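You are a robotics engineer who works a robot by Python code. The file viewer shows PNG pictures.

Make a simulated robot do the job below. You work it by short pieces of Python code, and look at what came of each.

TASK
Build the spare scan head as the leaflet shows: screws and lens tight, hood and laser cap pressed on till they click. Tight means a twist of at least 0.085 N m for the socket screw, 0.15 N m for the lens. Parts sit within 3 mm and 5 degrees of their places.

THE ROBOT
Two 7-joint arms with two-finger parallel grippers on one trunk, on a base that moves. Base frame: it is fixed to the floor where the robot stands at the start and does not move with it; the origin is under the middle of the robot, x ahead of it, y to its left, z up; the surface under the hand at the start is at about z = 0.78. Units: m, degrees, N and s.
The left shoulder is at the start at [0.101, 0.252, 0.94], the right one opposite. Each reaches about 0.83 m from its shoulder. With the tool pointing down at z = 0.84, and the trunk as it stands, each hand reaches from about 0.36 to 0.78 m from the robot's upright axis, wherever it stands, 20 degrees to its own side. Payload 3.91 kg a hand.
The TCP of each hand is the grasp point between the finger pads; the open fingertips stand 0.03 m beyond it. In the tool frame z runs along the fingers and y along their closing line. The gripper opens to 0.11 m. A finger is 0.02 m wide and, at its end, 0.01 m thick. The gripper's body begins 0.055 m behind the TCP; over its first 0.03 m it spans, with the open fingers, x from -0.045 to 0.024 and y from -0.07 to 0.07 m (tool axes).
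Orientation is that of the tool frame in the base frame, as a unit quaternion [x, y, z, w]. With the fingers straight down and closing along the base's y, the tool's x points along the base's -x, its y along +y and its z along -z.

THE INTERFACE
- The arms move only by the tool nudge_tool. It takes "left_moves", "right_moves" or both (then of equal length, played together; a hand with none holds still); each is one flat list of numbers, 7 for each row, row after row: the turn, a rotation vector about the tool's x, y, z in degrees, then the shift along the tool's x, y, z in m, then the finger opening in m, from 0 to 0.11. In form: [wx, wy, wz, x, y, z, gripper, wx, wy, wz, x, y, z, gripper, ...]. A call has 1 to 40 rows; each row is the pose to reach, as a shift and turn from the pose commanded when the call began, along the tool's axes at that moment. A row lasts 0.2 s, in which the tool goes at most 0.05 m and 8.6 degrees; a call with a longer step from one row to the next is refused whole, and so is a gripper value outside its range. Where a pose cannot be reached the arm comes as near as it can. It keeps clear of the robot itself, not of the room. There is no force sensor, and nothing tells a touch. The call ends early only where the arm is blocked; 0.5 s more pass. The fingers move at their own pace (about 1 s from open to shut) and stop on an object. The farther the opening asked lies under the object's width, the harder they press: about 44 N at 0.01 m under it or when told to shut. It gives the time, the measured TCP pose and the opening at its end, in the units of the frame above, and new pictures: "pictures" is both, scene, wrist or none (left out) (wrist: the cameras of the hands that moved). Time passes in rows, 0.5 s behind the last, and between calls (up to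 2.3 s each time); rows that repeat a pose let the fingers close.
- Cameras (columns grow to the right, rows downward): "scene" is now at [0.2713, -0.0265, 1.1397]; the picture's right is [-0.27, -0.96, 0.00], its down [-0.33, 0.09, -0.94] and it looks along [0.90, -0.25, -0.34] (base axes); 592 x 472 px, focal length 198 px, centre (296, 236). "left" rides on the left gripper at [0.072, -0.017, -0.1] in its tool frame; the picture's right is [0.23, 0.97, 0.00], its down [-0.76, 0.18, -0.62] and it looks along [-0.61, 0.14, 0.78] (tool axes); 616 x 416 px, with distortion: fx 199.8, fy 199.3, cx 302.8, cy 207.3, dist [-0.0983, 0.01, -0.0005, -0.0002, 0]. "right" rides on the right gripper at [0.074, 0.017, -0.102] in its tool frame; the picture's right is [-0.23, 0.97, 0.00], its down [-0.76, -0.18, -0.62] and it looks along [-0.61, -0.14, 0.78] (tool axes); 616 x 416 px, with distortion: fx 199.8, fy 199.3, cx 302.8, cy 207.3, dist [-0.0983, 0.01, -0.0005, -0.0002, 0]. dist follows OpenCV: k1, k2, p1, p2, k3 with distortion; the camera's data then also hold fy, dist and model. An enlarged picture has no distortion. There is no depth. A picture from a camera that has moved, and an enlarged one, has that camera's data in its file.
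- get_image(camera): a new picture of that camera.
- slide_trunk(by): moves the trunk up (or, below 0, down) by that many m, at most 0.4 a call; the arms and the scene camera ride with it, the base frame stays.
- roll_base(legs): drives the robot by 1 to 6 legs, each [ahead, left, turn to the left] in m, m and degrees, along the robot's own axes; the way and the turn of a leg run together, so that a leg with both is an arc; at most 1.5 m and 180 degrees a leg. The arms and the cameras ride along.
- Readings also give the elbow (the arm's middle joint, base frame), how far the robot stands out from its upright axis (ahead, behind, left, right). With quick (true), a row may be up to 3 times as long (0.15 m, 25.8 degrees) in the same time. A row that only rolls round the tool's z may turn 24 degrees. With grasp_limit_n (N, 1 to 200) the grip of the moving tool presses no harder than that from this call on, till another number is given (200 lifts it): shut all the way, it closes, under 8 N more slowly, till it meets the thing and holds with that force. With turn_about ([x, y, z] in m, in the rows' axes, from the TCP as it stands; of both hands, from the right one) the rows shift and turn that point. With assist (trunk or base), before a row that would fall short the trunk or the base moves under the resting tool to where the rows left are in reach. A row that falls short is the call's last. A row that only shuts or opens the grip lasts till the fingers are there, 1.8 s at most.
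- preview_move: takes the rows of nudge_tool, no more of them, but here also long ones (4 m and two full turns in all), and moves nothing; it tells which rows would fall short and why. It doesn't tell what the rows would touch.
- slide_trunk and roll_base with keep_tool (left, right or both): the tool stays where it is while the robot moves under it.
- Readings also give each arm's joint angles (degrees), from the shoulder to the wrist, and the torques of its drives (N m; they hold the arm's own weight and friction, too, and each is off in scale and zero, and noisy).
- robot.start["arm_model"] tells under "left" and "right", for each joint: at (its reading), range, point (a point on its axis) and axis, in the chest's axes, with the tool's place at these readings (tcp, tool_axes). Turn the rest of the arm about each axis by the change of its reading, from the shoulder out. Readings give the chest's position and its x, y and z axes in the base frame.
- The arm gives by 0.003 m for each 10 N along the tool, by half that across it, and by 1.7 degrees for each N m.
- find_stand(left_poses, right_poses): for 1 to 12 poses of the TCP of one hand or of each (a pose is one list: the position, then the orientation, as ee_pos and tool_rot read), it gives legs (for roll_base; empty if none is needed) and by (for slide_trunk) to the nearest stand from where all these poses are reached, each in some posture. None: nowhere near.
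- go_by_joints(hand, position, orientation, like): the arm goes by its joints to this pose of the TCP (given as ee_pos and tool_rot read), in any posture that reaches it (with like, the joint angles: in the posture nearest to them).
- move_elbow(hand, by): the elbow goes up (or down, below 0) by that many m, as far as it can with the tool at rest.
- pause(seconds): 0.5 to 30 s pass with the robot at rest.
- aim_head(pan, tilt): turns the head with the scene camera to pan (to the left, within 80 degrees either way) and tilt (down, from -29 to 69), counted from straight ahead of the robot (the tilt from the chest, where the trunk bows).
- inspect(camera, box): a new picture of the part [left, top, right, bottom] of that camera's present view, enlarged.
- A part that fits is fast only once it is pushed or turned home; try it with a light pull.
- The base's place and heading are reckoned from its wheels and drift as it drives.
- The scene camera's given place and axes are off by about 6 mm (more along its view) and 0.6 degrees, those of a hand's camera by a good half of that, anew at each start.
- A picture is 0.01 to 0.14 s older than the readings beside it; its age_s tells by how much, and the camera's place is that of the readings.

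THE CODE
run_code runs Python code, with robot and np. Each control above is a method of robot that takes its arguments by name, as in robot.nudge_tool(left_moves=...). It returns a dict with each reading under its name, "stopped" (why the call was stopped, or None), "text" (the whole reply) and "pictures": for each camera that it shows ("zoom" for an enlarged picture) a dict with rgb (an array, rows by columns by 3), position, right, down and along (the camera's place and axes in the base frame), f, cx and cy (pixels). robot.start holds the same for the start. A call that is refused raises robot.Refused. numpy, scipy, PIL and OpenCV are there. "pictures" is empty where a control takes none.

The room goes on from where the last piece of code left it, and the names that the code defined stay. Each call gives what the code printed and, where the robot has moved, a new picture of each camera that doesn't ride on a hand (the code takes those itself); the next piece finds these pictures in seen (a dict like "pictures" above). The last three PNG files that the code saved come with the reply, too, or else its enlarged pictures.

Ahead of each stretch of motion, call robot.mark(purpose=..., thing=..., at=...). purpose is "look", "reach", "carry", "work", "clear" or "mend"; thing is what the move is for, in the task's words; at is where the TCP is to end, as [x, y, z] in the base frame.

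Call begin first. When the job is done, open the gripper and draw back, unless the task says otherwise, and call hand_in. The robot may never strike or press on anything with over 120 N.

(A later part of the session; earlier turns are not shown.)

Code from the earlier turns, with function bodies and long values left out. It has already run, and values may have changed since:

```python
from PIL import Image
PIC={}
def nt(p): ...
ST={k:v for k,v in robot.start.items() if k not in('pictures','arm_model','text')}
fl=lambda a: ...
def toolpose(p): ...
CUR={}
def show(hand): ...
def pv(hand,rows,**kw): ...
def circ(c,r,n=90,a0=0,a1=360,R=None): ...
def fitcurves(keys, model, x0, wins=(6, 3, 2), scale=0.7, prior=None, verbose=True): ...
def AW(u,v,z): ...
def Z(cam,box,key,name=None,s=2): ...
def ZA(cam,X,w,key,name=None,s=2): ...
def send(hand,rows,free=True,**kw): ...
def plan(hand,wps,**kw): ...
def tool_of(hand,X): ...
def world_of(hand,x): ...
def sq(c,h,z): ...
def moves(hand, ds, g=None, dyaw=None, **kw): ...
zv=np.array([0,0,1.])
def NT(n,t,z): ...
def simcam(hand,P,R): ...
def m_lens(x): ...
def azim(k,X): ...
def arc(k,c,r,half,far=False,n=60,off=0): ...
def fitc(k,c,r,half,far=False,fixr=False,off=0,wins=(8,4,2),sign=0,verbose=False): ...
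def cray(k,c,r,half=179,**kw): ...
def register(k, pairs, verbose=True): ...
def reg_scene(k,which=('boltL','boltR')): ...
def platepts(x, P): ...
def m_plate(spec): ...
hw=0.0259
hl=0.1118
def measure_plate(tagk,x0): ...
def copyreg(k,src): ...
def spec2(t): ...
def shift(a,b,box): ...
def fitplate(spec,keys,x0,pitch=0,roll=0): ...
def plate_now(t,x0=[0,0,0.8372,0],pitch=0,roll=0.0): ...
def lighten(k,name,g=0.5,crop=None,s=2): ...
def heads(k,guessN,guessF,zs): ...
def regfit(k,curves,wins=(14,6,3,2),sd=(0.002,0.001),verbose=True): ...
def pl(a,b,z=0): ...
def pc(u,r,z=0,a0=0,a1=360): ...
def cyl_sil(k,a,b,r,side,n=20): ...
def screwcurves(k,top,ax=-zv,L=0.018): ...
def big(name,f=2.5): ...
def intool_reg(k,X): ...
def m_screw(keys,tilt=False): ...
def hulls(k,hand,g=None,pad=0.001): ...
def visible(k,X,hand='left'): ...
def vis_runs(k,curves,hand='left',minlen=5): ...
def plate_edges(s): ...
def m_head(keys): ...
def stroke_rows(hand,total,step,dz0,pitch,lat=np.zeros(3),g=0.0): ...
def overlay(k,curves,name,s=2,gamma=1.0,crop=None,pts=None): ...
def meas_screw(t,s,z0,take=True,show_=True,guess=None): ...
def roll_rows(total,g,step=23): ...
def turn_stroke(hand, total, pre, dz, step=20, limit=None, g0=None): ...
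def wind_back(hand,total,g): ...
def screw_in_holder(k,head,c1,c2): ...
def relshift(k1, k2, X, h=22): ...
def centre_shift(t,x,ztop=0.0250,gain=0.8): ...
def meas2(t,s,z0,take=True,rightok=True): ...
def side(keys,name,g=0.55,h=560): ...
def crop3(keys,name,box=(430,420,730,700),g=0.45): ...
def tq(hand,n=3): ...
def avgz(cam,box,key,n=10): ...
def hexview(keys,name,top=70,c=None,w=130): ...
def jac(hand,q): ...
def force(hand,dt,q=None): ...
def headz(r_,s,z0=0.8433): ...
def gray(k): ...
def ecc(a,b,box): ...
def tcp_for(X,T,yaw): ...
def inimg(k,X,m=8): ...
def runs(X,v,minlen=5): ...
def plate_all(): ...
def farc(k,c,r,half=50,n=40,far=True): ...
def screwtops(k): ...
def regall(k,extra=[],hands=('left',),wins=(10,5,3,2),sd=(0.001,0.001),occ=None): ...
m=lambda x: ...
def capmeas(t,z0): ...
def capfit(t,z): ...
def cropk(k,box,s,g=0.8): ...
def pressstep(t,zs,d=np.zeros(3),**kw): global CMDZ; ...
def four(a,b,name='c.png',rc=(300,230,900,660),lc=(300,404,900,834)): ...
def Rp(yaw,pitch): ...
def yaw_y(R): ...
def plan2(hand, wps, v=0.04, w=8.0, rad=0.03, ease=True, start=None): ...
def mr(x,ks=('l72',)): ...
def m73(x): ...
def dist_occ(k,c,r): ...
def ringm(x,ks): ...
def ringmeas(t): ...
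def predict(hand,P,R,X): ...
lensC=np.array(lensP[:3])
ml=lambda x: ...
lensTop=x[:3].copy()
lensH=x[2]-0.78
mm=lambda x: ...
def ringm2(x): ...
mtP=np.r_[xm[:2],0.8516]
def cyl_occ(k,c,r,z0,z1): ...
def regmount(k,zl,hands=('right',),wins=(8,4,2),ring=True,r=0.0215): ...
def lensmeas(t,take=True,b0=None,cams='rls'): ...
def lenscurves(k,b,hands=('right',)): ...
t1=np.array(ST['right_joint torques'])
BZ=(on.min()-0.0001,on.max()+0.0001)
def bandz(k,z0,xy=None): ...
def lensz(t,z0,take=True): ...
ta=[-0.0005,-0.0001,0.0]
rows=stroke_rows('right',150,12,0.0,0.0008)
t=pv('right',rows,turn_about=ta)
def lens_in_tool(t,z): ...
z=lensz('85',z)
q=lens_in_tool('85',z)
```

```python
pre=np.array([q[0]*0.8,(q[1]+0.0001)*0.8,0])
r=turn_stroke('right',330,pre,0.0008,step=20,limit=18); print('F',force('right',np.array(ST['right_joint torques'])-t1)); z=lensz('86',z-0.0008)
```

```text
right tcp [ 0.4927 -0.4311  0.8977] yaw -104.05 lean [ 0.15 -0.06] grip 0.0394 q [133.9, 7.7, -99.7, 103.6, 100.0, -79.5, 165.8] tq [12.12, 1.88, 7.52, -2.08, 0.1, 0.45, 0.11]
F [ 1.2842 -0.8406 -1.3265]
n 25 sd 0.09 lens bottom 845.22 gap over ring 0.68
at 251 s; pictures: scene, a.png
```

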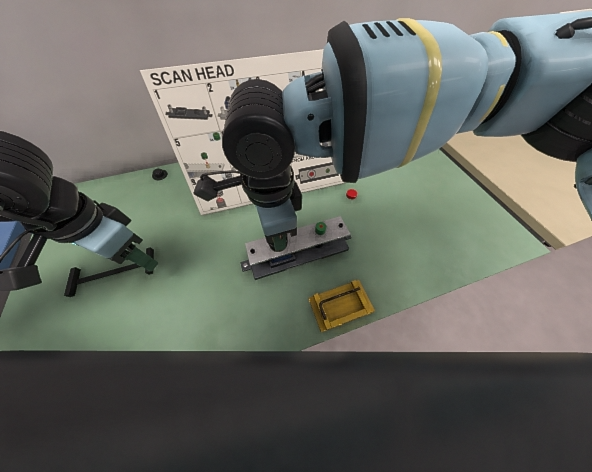

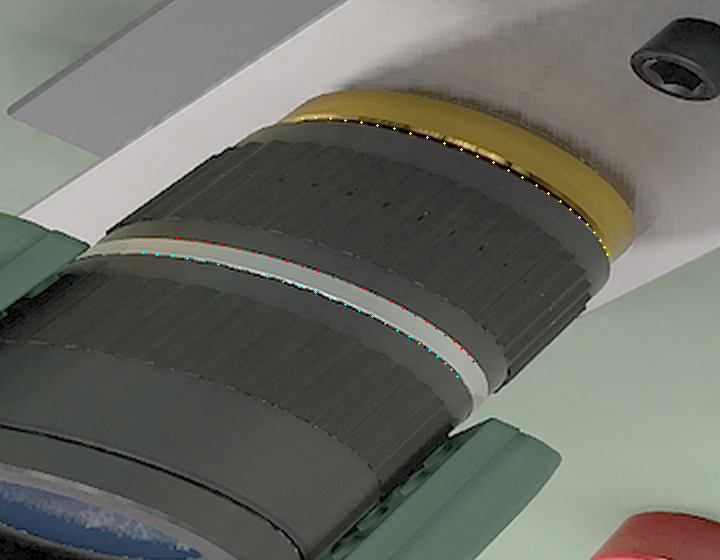

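```python
wind_back('right',330,0.050); q=lens_in_tool('87',z)
assert np.abs(q[:2]).max()<0.003
pre=np.array([q[0]*0.8,(q[1]+0.0001)*0.8,0]); pre[np.abs(pre)<0.0002]=0
r=turn_stroke('right',250,pre,0.0005,step=20,limit=18); print('F',force('right',np.array(ST['right_joint torques'])-t1)); z=lensz('88',z-0.0005)
```

```text
right tcp [ 0.4918 -0.4319  0.8975] yaw -133.67 lean [0.08 0.03] grip 0.0504 q [125.1, 8.7, -89.9, 103.8, 93.1, -89.7, -163.4] tq [12.18, 0.81, 7.67, -1.44, -0.02, 0.31, 0.05]
fit [ 0.4921 -0.4315  0.8912] n 171 median |r| 0.17 inliers 0.9
lens top in tool [ 0.4159 -0.0369  6.3544]
right tcp [ 0.4928 -0.4309  0.8976] yaw -23.81 lean [-0.02 -0.09] grip 0.0396 q [131.2, 8.1, -96.5, 103.5, 97.9, -83.0, 86.1] tq [11.63, 1.39, 6.38, -2.2, -0.3, 0.57, 0.09]
F [ 2.8527 -0.8155 -4.7014]
Traceback (most recent call last):
  File "code160", line 19, in lensz
    copyreg(k,'l78'); cs=regmount(k,z0,wins=(4,2),ring=False); o=bandz(k,z0); z=np.median(o[:,1])
                         ~~~~~~~~^^^^^^^^^^^^^^^^^^^^^^^^^^^^
  File "code155", line 16, in regmount
    regfit(k,cs,wins=wins,sd=(0.002,0.001),verbose=False); return cs
    ~~~~~~^^^^^^^^^^^^^^^^^^^^^^^^^^^^^^^^^^^^^^^^^^^^^^^
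  File "code71", line 18, in regfit
    s=least_squares(f,x,x_scale=1e-3); x=s.x
  File "code71", line 17, in f
    return np.r_[np.concatenate(res),y[:3]/sd[0],y[3:]/sd[1]]
                 ~~~~~~~~~~~~~~^^^^^
ValueError: need at least one array to concatenate
at 259 s; pictures: scene, b.png
```

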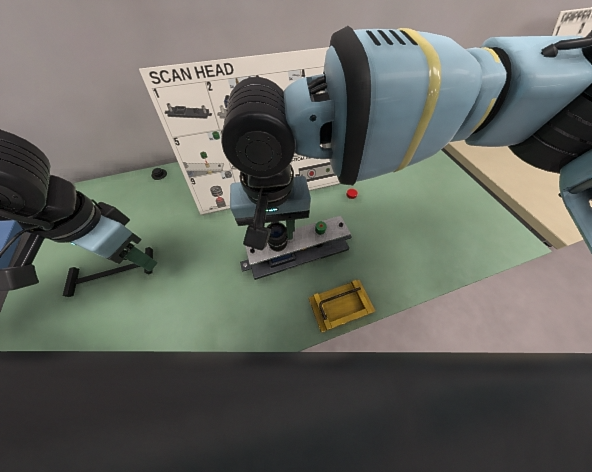

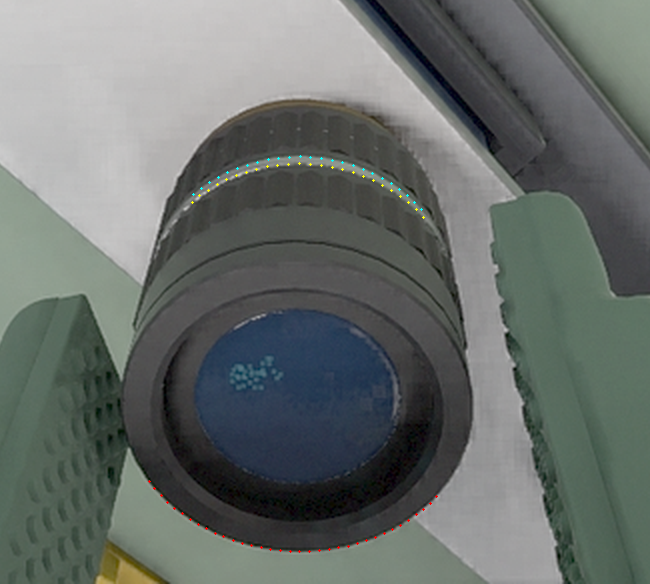

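```python
overlay('l88',[pl((hl,hw),(hl,-hw)),pl((hl,hw),(0,hw)),pl((hl,-hw),(0,-hw))],'a.png',gamma=0.5)
Z('right',[215,85,415,220],'r88'); overlay('r88',[],'b.png',gamma=0.5)
```

```text
at 259 s; pictures: a.png, b.png
```

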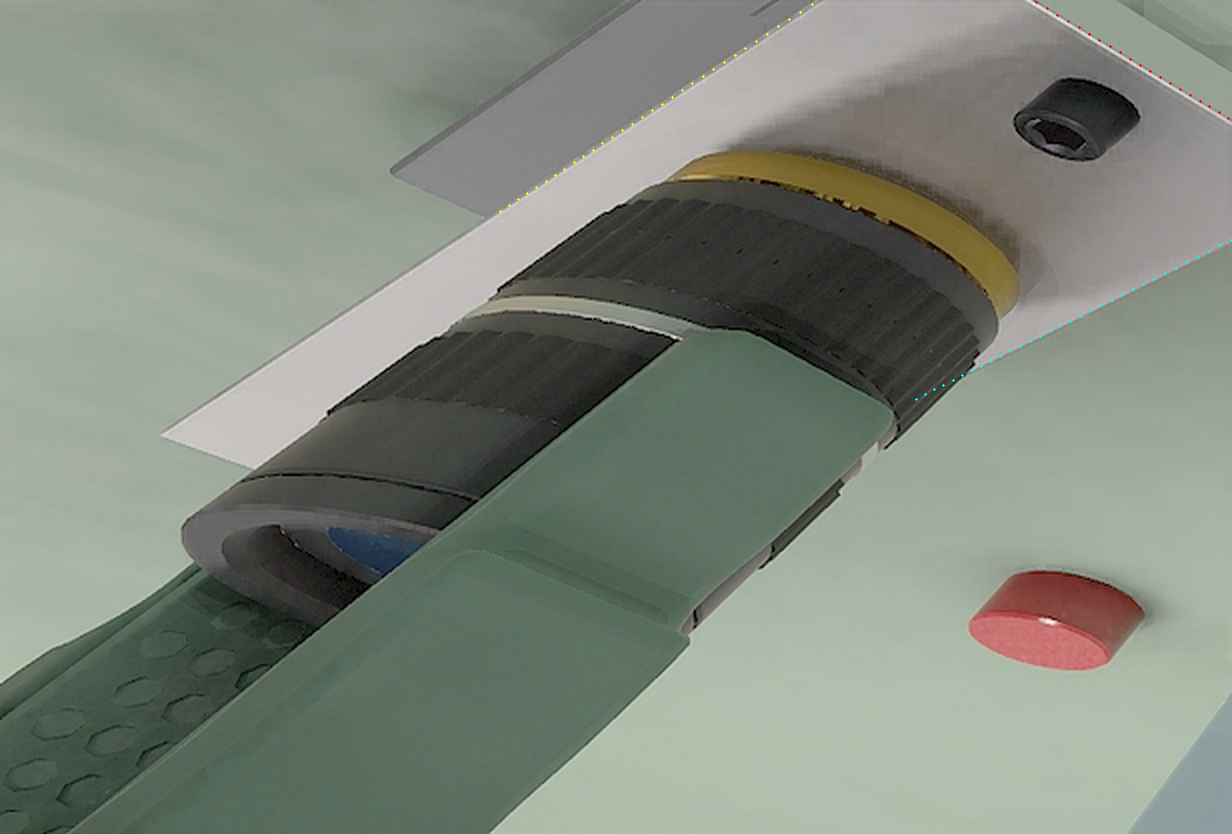

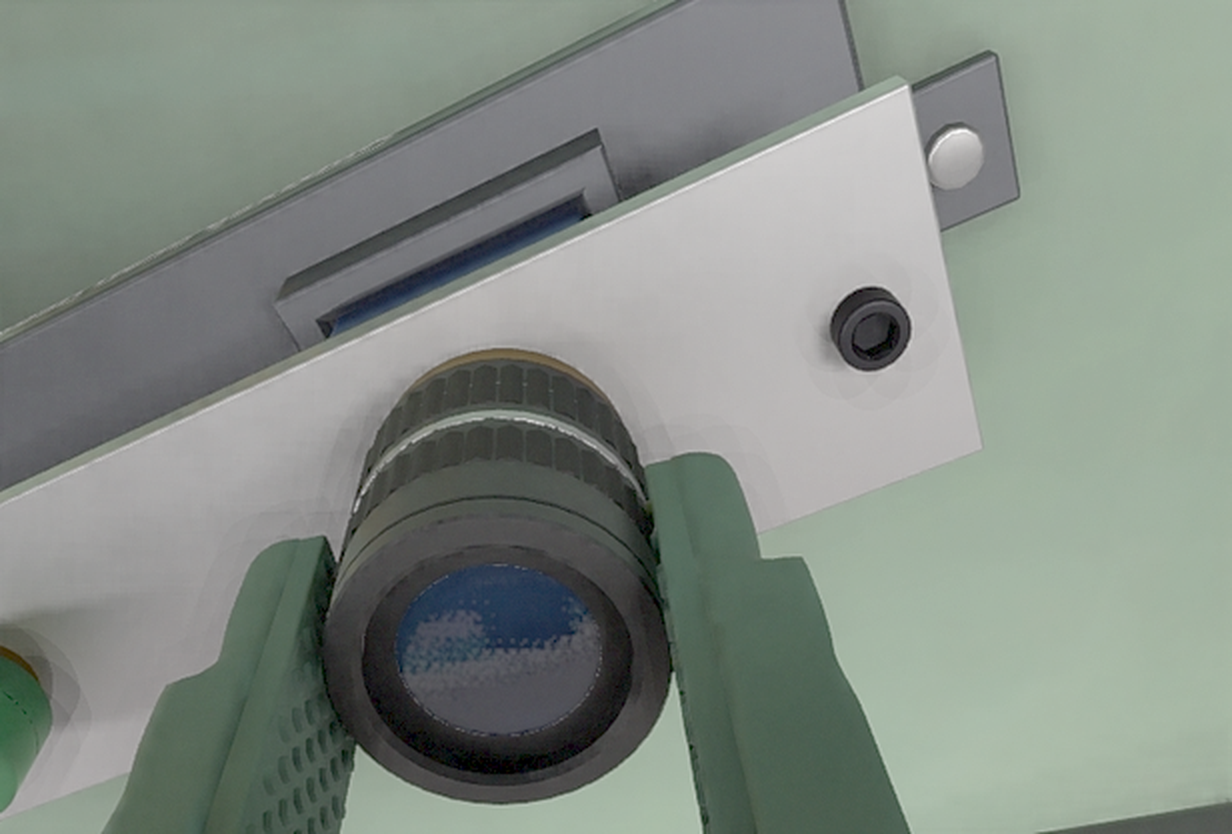

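```python
rows=np.array([[0,0,a,0,0,0,0.0] for a in (8,24,40,54,65,73,78,80)])
r=send('right',rows,free=False); show('right'); print('F',force('right',np.array(ST['right_joint torques'])-t1))
Z('right',[215,85,415,220],'r89'); z=lensz('89',0.8446)
im=Image.new('RGB',(1400,600))
for i,k in enumerate(('r88','r89')): im.paste(overlay(k,[],None,gamma=0.45,crop=(330,320,680,620)).resize((700,600),Image.LANCZOS),(700*i,0))
im.save('b.png')
```

```text
right tcp [ 0.493  -0.4313  0.8967] yaw -103.87 lean [-0.04 -0.15] grip 0.0396 q [134.0, 7.7, -99.5, 103.5, 100.2, -79.8, 165.7] tq [12.75, 1.86, 7.2, -1.89, 0.06, 0.34, 0.06]
F [ 0.7578 -1.6323 -0.8154]
n 23 sd 0.1 lens bottom 844.48 gap over ring -0.07
at 261 s; pictures: scene, a.png, b.png
```

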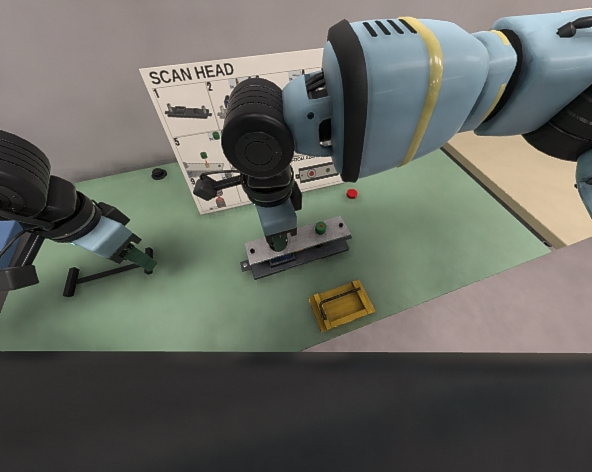

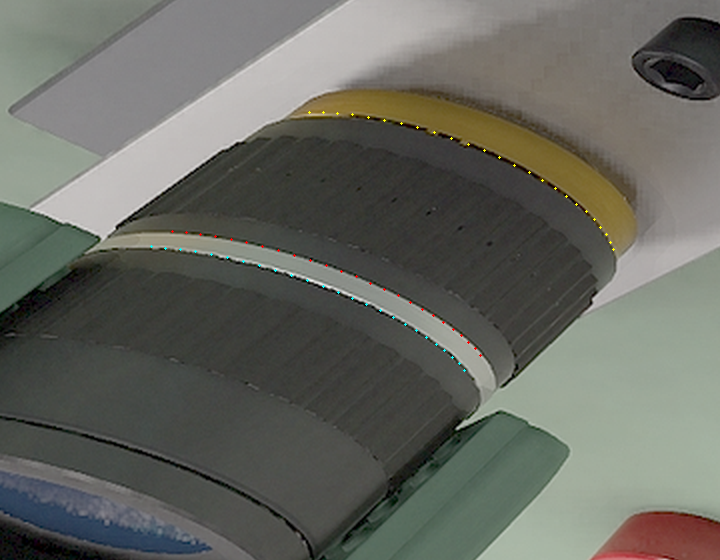

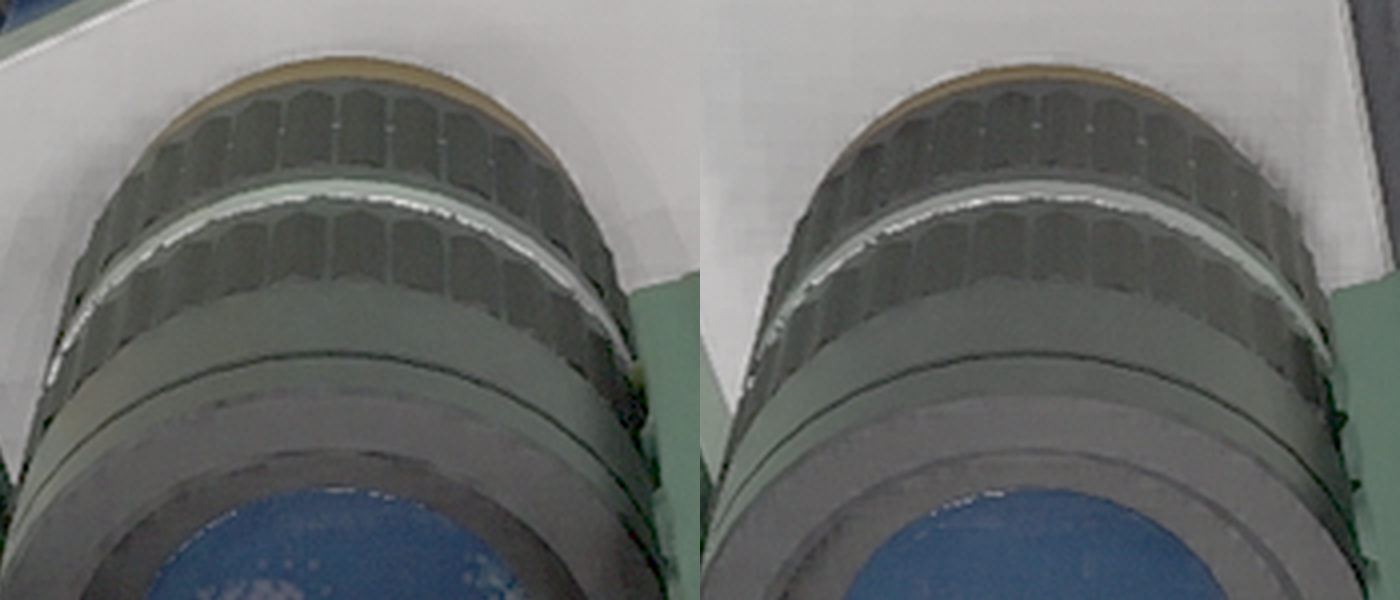

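```python
wind_back('right',270,0.050); q=lens_in_tool('90',z)
assert np.abs(q[:2]).max()<0.003
pre=np.array([q[0]*0.8,(q[1]+0.0001)*0.8,0]); pre[np.abs(pre)<0.0002]=0
rows=[[0,0,0,*pre,0.05],[0,0,0,*pre,0.0]]+[[0,0,a,*pre,0.0] for a in (8,26,46,64,78,87,90)]
r=send('right',np.array(rows),free=False,grasp_limit_n=18); show('right'); print('F',force('right',np.array(ST['right_joint torques'])-t1))
Z('right',[215,85,415,220],'r91')
def knurl(keys):
    im=Image.new('RGB',(700*len(keys),600))
    for i,k in enumerate(keys): im.paste(overlay(k,[],None,gamma=0.45,crop=(330,320,680,620)).resize((700,600),Image.LANCZOS),(700*i,0))
    im.save('b.png')
knurl(('r90','r91'))
```

```text
right tcp [ 0.492  -0.4314  0.8968] yaw 166.00 lean [-0.09 -0.07] grip 0.0502 q [125.4, 8.5, -91.1, 103.4, 93.6, -88.7, -103.3] tq [12.39, 0.33, 7.44, -1.52, 0.01, 0.03, 0.03]
fit [ 0.4924 -0.4314  0.8905] n 171 median |r| 0.11 inliers 0.96
lens top in tool [ 0.4098 -0.0311  6.2641]
right tcp [ 0.4921 -0.431   0.8964] yaw 76.30 lean [ 0.07 -0.08] grip 0.0393 q [129.0, 8.3, -93.5, 103.6, 96.1, -86.0, -13.5] tq [13.0, 0.18, 8.25, -1.89, -0.03, 1.04, 0.18]
F [ 2.697   2.1208 -0.3233]
at 267 s; pictures: scene, b.png
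```

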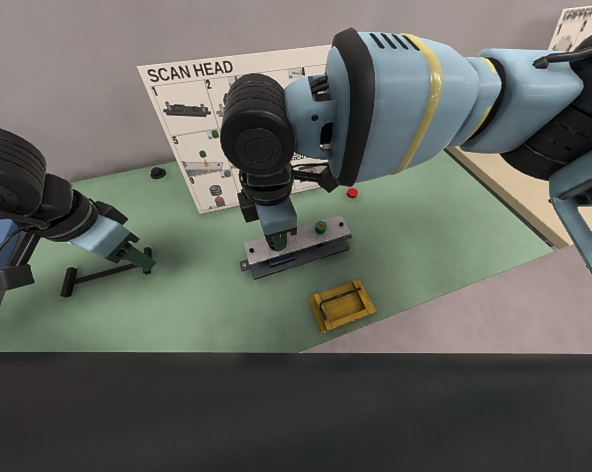

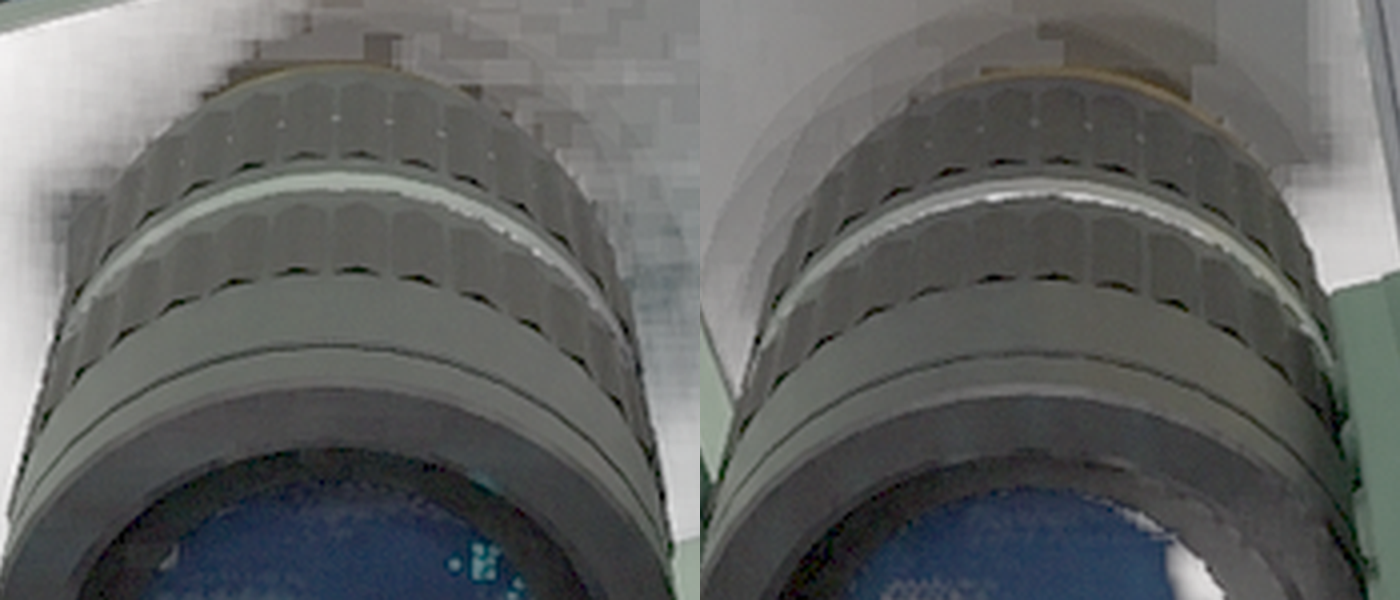

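```python
rows=np.array([[0,0,a,0,0,0,0.0] for a in (6,13,19,23,25)])
r=send('right',rows,free=False); show('right'); print('F',force('right',np.array(ST['right_joint torques'])-t1))
Z('right',[215,85,415,220],'r92'); knurl(('r91','r92')); z=lensz('92',0.8444)
```

```text
right tcp [ 0.4931 -0.4303  0.8971] yaw 51.33 lean [ 0.12 -0.01] grip 0.0397 q [129.1, 8.3, -93.5, 103.6, 96.1, -85.9, 11.4] tq [13.28, 1.57, 8.33, -1.79, 0.12, 0.11, 0.27]
F [-0.1285 -1.2948  1.9297]
n 13 sd 0.02 lens bottom 844.35 gap over ring -0.19
at 269 s; pictures: scene, b.png, a.png
```

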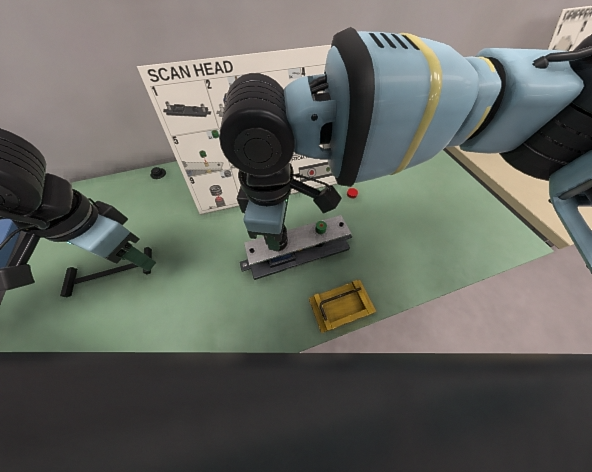

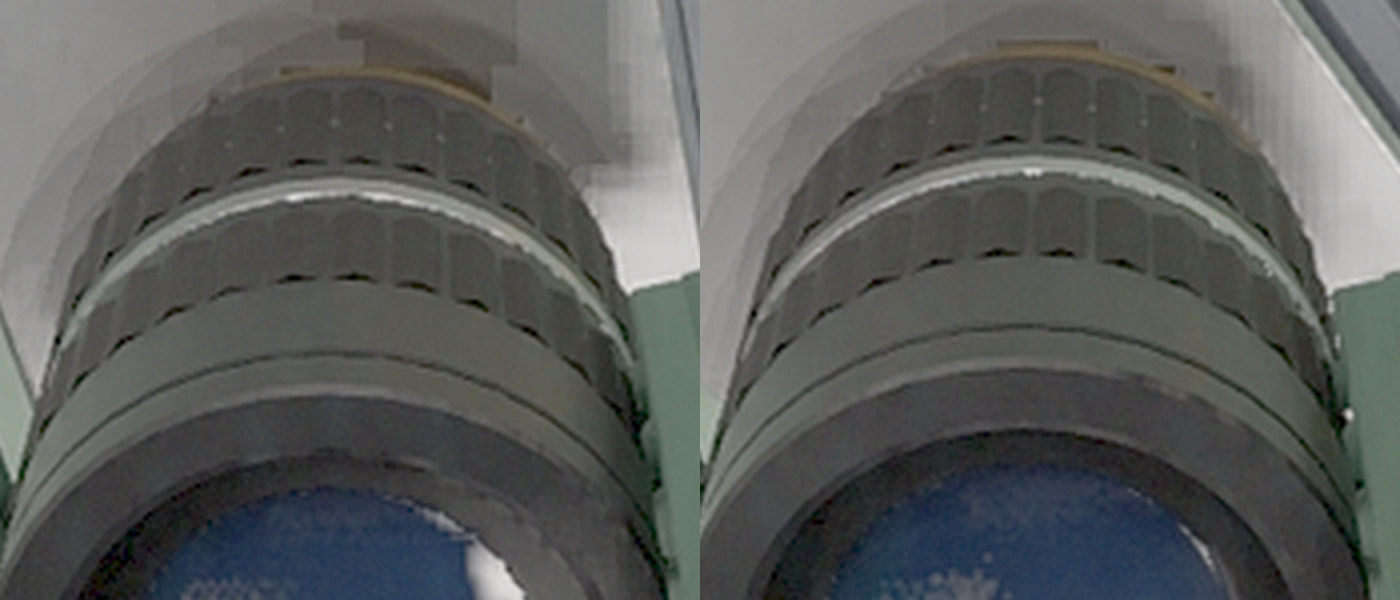

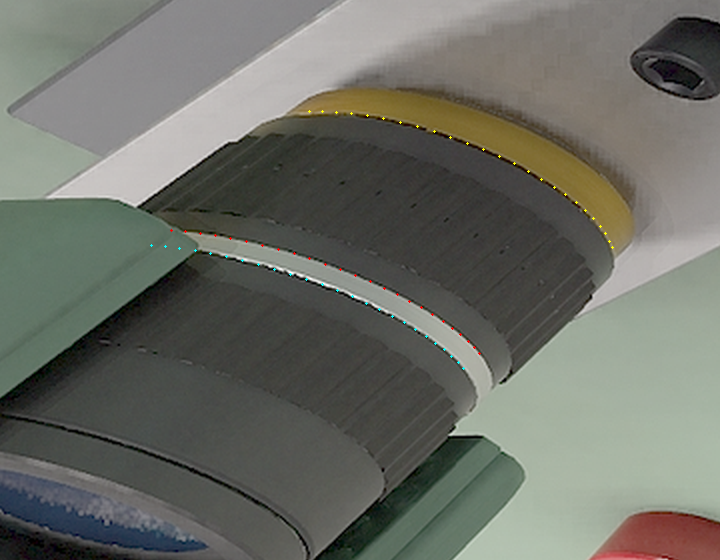

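```python
rows=np.array([[0,0,a,0,0,0,0.0] for a in (0,0,4,9,13,15,16)])
r=send('right',rows,free=False,grasp_limit_n=32); show('right'); print('F',force('right',np.array(ST['right_joint torques'])-t1))
Z('right',[215,85,415,220],'r93'); knurl(('r92','r93')); ZA('left',mtP+zv*0.012,100,'l93')
im=Image.new('RGB',(1500,700))
for i,k in enumerate(('l92','l93')): im.paste(overlay(k,[],None,gamma=0.45,crop=(620,130,1040,520)).resize((750,700),Image.LANCZOS),(750*i,0))
im.save('a.png')
```

```text
right tcp [ 0.4924 -0.4314  0.897 ] yaw 35.47 lean [-0.02  0.04] grip 0.0391 q [129.1, 8.5, -93.6, 103.7, 96.2, -85.9, 27.2] tq [13.75, 1.58, 8.38, -1.96, 0.02, 0.13, 0.28]
F [ 0.3555 -1.5346  2.4417]
at 271 s; pictures: scene, b.png, a.png
```

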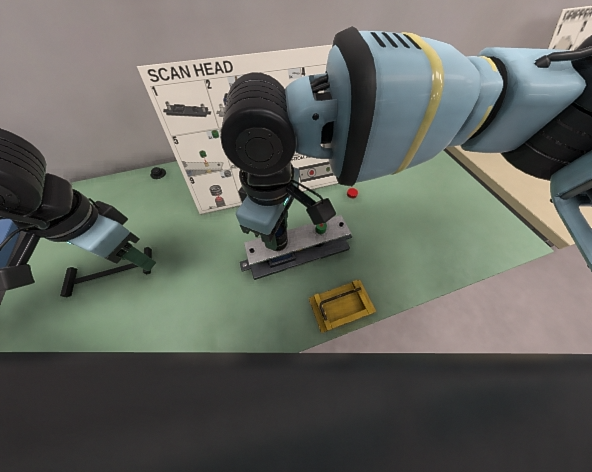

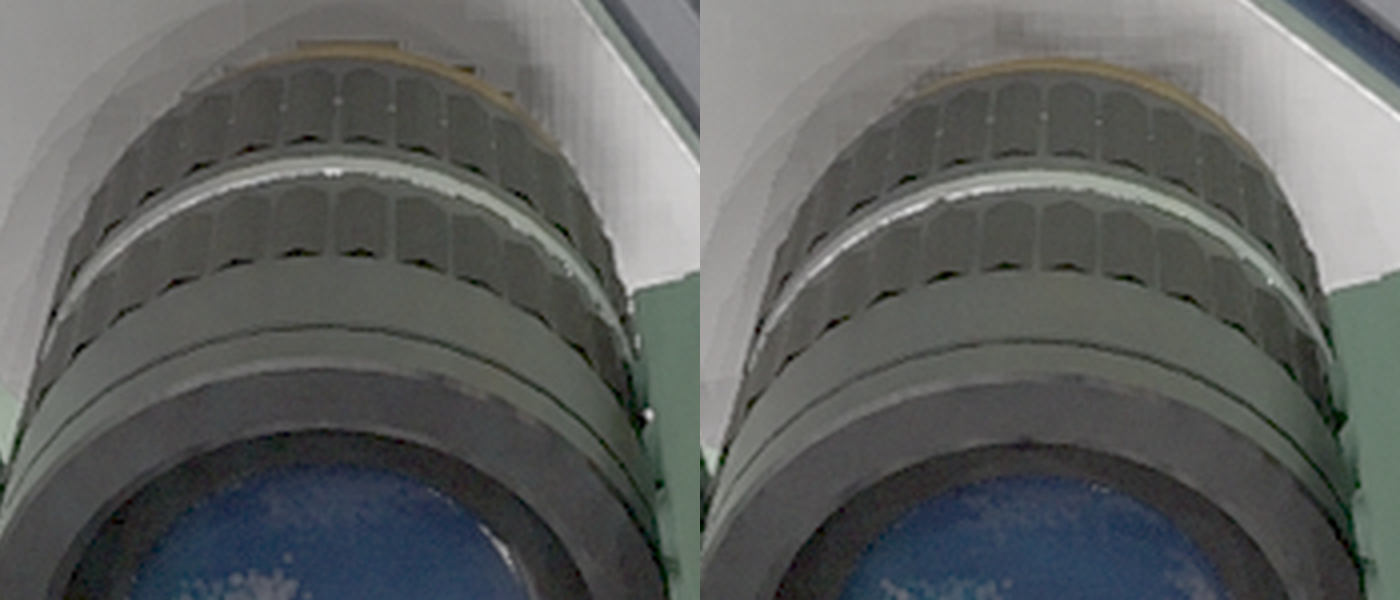

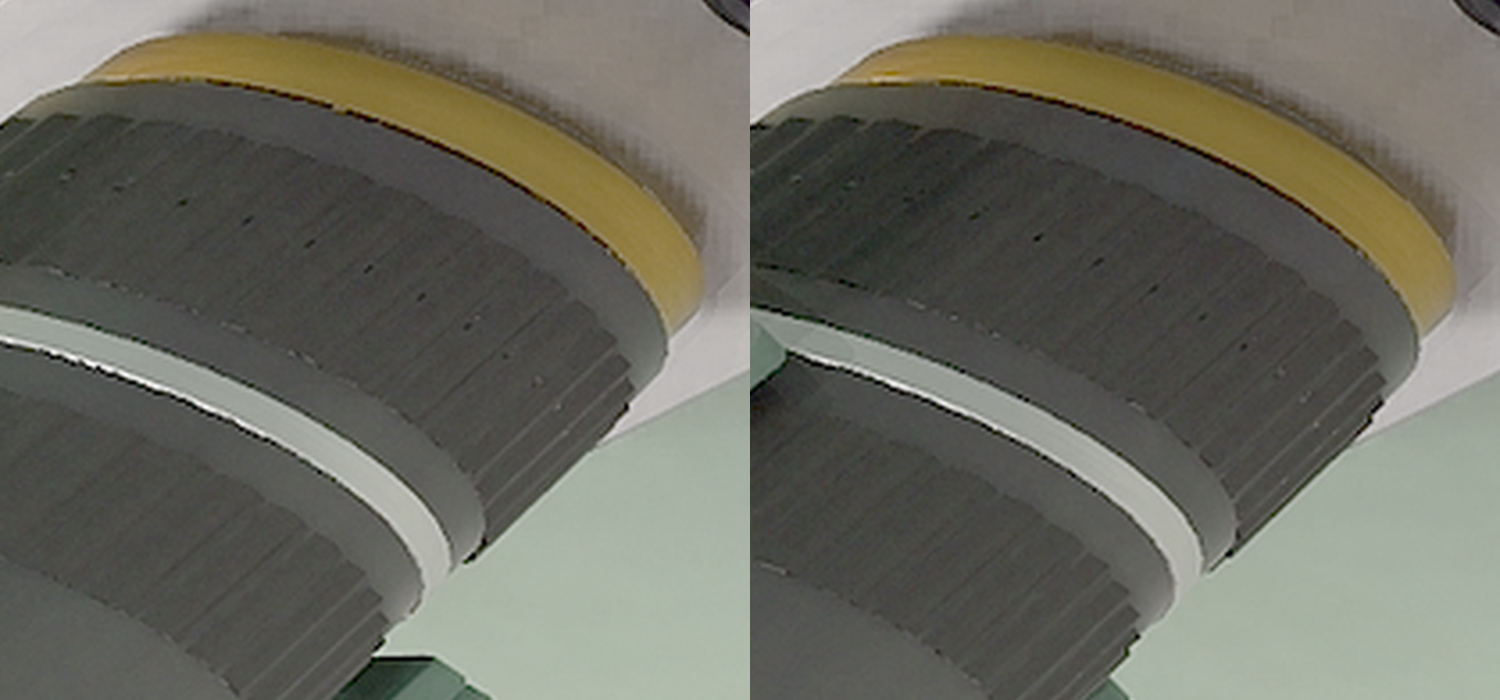

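```python
rows=np.array([[0,0,a,0,0,0,0.0] for a in (5,12,18,22,24,25)])
r=send('right',rows,free=False); show('right'); print('F',force('right',np.array(ST['right_joint torques'])-t1))
Z('right',[215,85,415,220],'r94'); knurl(('r93','r94')); ZA('left',mtP+zv*0.012,100,'l94')
im=Image.new('RGB',(1500,700))
for i,k in enumerate(('l93','l94')): im.paste(overlay(k,[],None,gamma=0.45,crop=(620,130,1040,520)).resize((750,700),Image.LANCZOS),(750*i,0))
im.save('a.png')
```

```text
right tcp [ 0.4924 -0.4306  0.8977] yaw 10.74 lean [-0.01 -0.03] grip 0.0394 q [129.9, 8.4, -94.3, 103.7, 96.8, -85.1, 51.8] tq [12.54, 1.61, 7.59, -2.21, 0.12, 0.22, 0.36]
F [ 0.8262 -1.288  -0.5632]
at 273 s; pictures: scene, b.png, a.png
```

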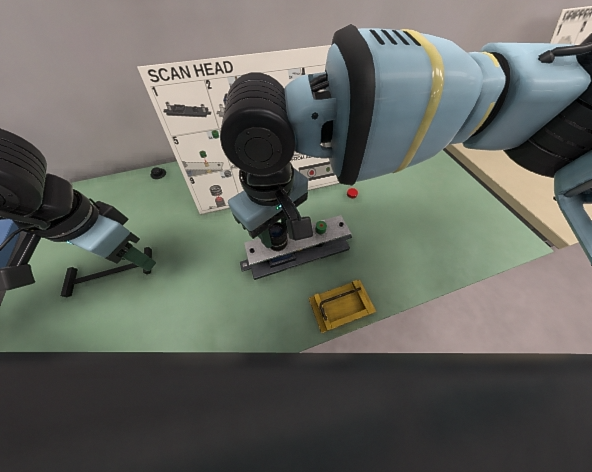

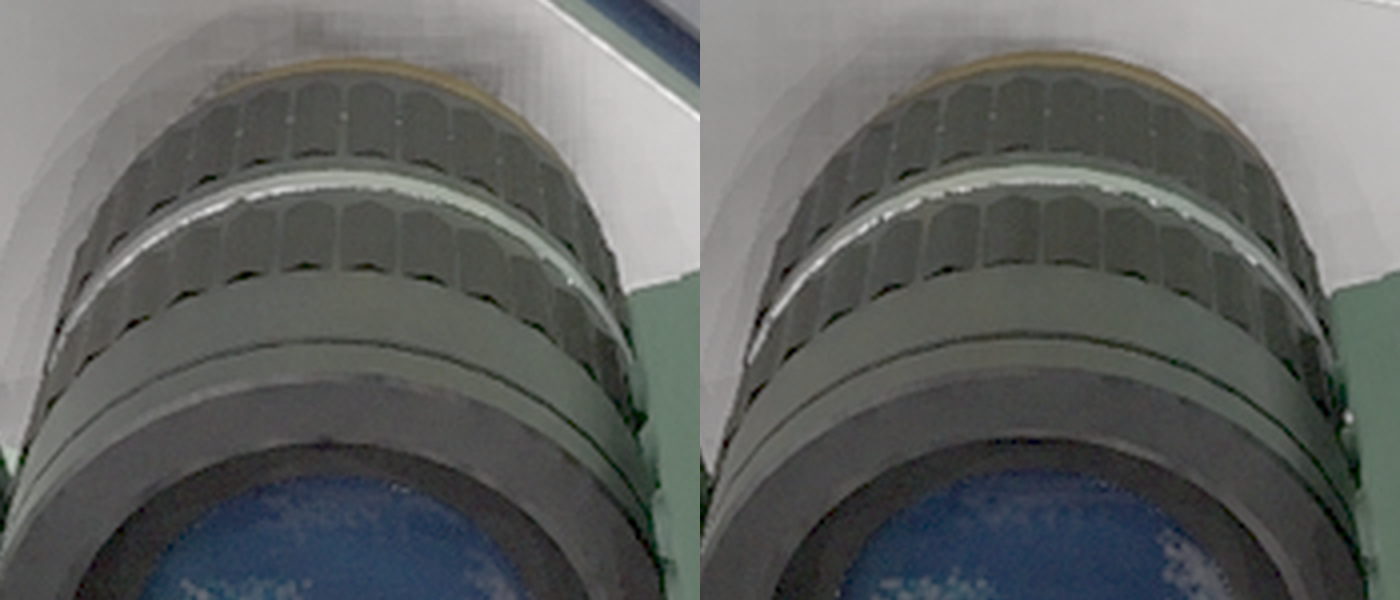

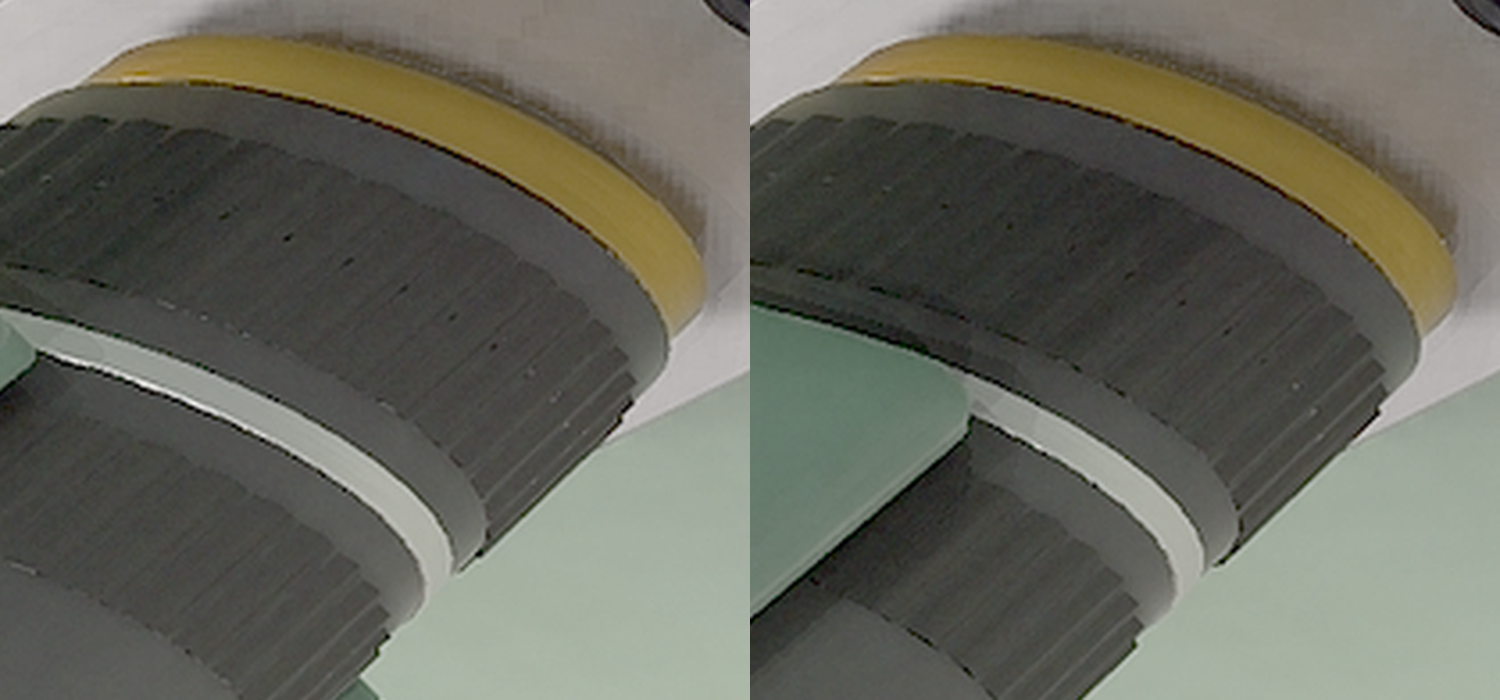

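```python
discP=np.array([0.5475,-0.698,0.790]); print(nt(discP))
k='r78'; c=lensTop
overlay(k,[circ(c,0.0162,40),circ(c-zv*0.001,0.0148,40),circ(c-zv*0.005,0.0148,40)],None,gamma=0.45,crop=(350,230,670,530)).resize((1120,1050),Image.LANCZOS).save('a.png')
k='s77'; x=fitcurves([k],lambda x:[(k,farc(k,np.r_[x,0.78+lensH],0.02,80,60),0)],lensC[:2]); c=np.r_[x,0.78+lensH]
overlay(k,[circ(c,0.0162,40),circ(c-zv*0.001,0.0148,40),circ(c-zv*0.005,0.0148,40)],None,gamma=0.45,crop=(450,160,920,560)).resize((1175,1000),Image.LANCZOS).save('b.png')
ZA('left',discP,40,'l94d'); overlay('l94d',[circ(discP,0.014,40),circ(discP-zv*0.01,0.014,40)],'c.png',gamma=0.7)
```

```text
[ 0.6953 -0.5509]
fit [ 0.3886 -0.6692] n 60 median |r| 0.13 inliers 1.0
at 273 s; pictures: a.png, b.png, c.png
```

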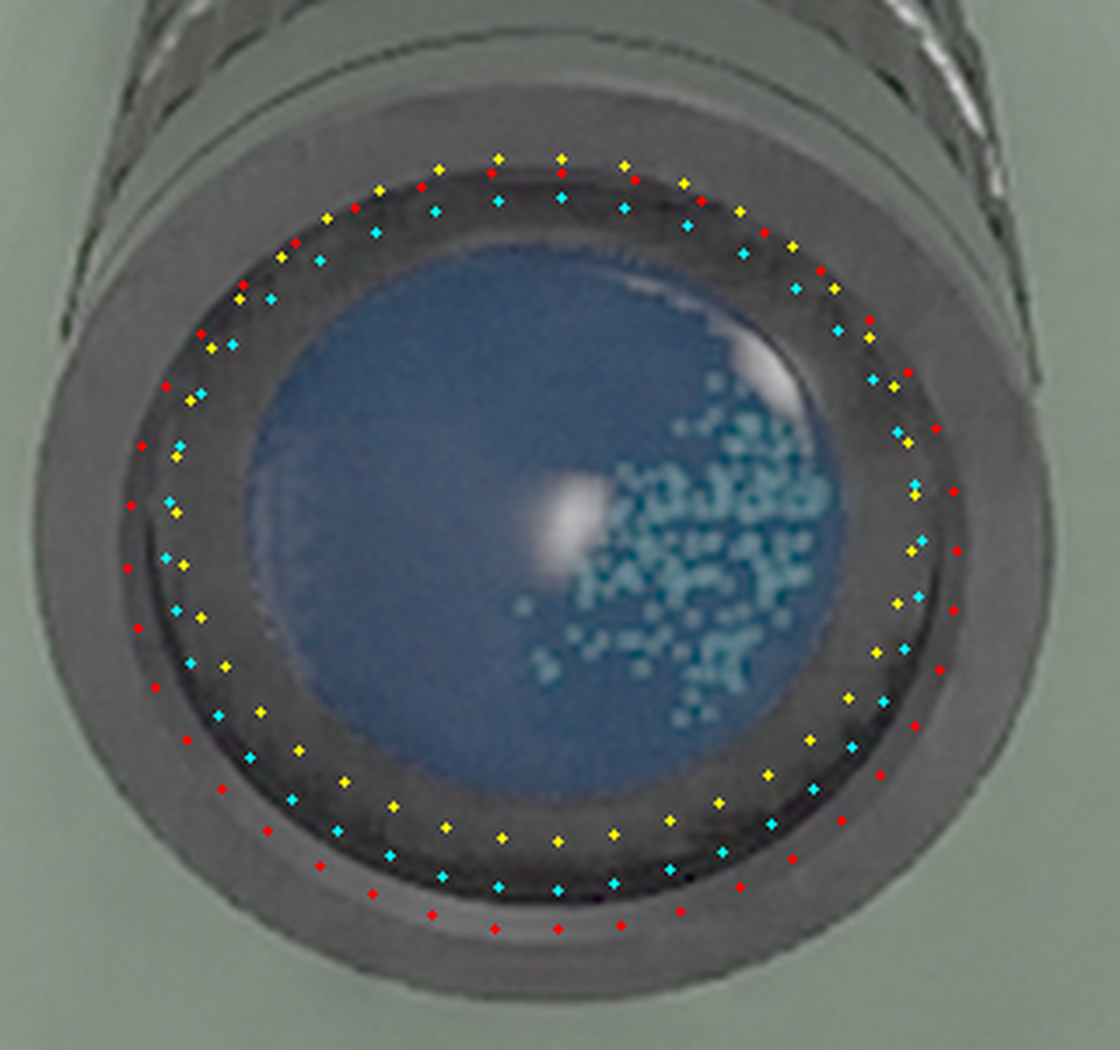

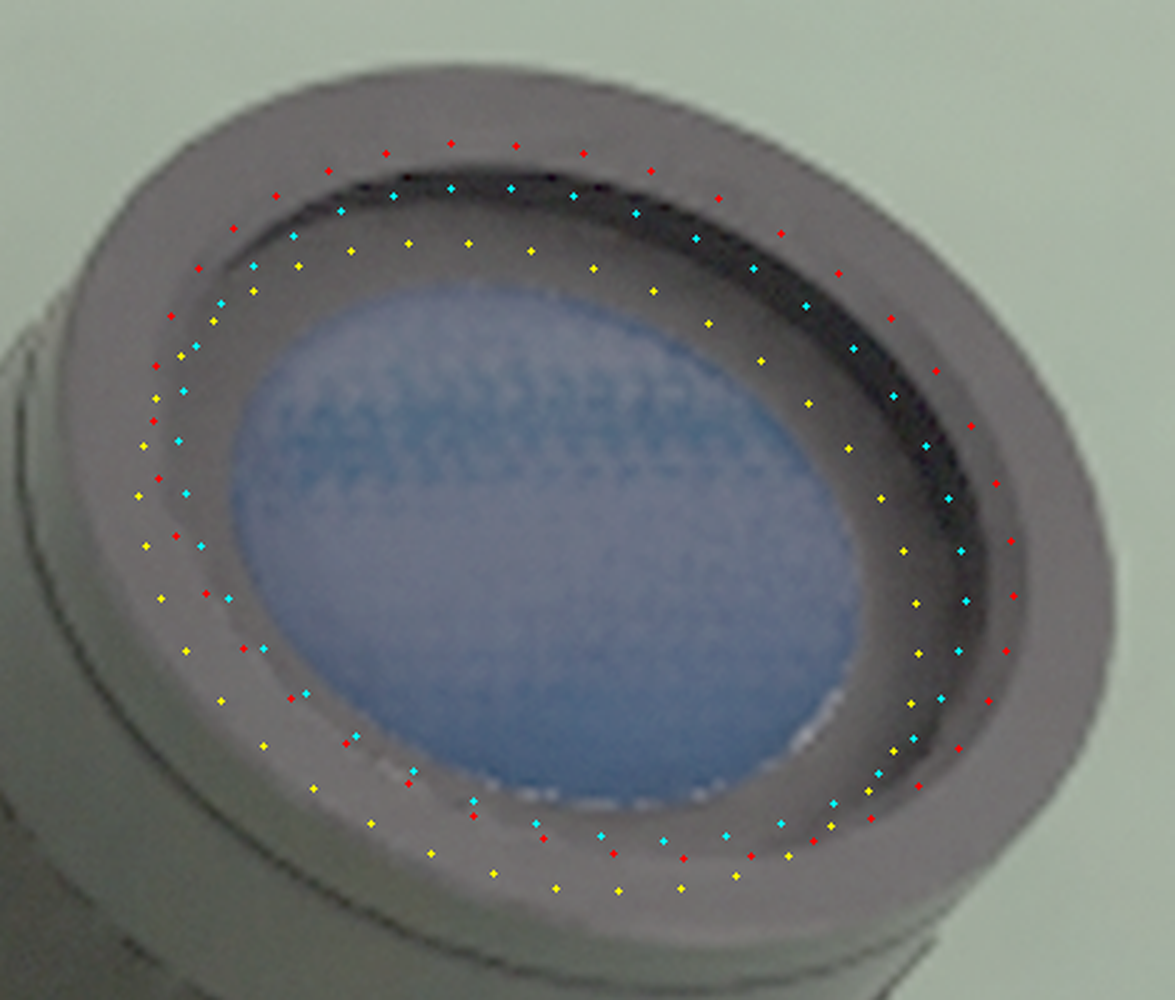

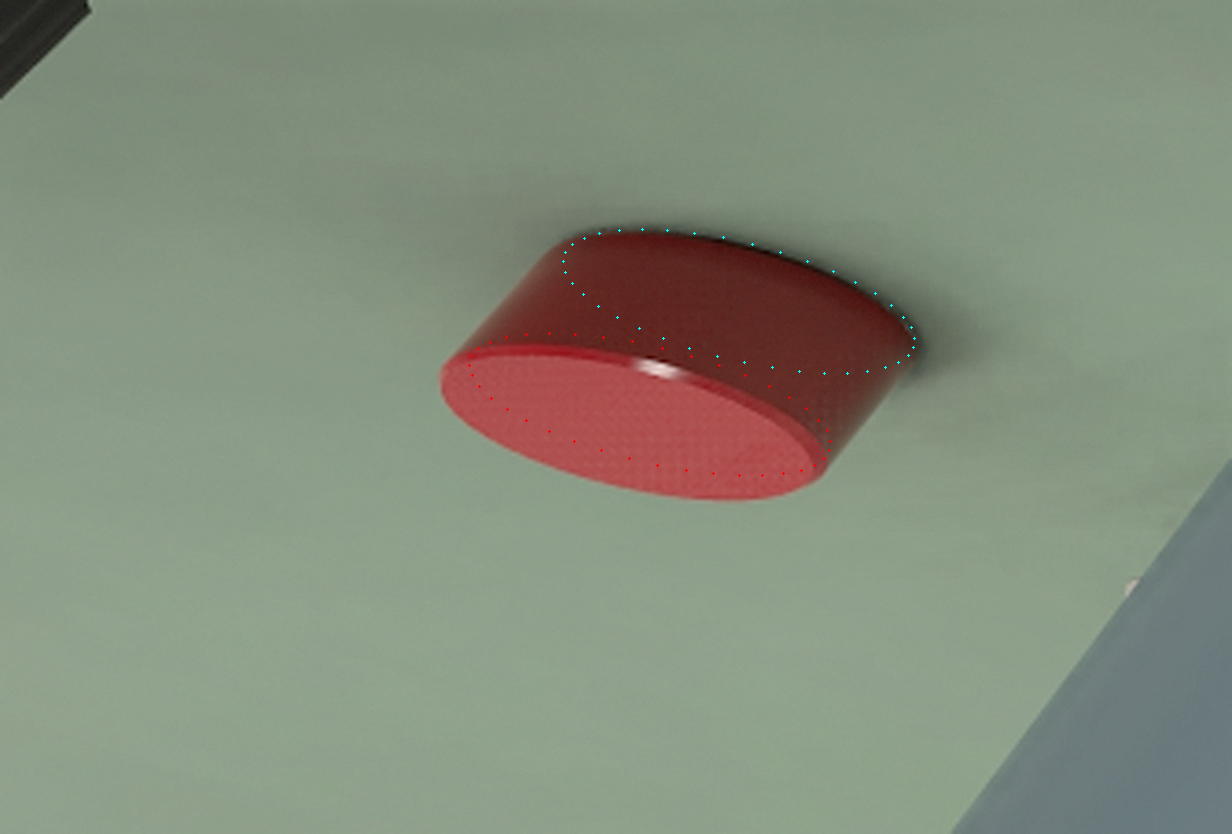

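```python
e=CUR['right'][0]; discP=np.array([0.5475,-0.698,0.792]); tg=discP+zv*0.040
rows=plan2('right',[(np.r_[e[:2],0.94],None,None,0.052,0.025),(np.r_[discP[:2],0.90]+[-0.012,0.02,0],5,None,0.048),(tg,3,None,None,0.025)],rad=0.03)
rows=np.vstack([[0,0,0,0,0,0,0.050],rows]); rows[1:5,6]=np.maximum(rows[1:5,6],0.050)
t=pv('right',rows); print(len(rows),t)
if 'every row' in t:
    robot.mark(purpose='reach',thing='red filter',at=fl(discP+zv*0.0235))
    r=send('right',rows); show('right')
    Z('right',[215,105,415,240],'r95'); overlay('r95',[circ(discP,0.0148,40)],'a.png',gamma=0.7)
    ZA('left',mtP+zv*0.025,110,'l95'); overlay('l95',[],'b.png',gamma=0.55)
    ZA('scene',AW(0,0,0.85),125,'s95'); overlay('s95',[],'c.png',gamma=0.6)
```

```text
13 every row is in reach
right tcp [ 0.5475 -0.6987  0.8317] yaw 3.24 lean [0.   0.35] grip 0.0484 q [122.3, 27.1, -98.9, 78.0, 92.5, -81.5, 15.1] tq [14.8, 0.76, 7.24, -1.38, -0.01, 0.26, 0.08]
at 276 s; pictures: scene, a.png, b.png, c.png
```

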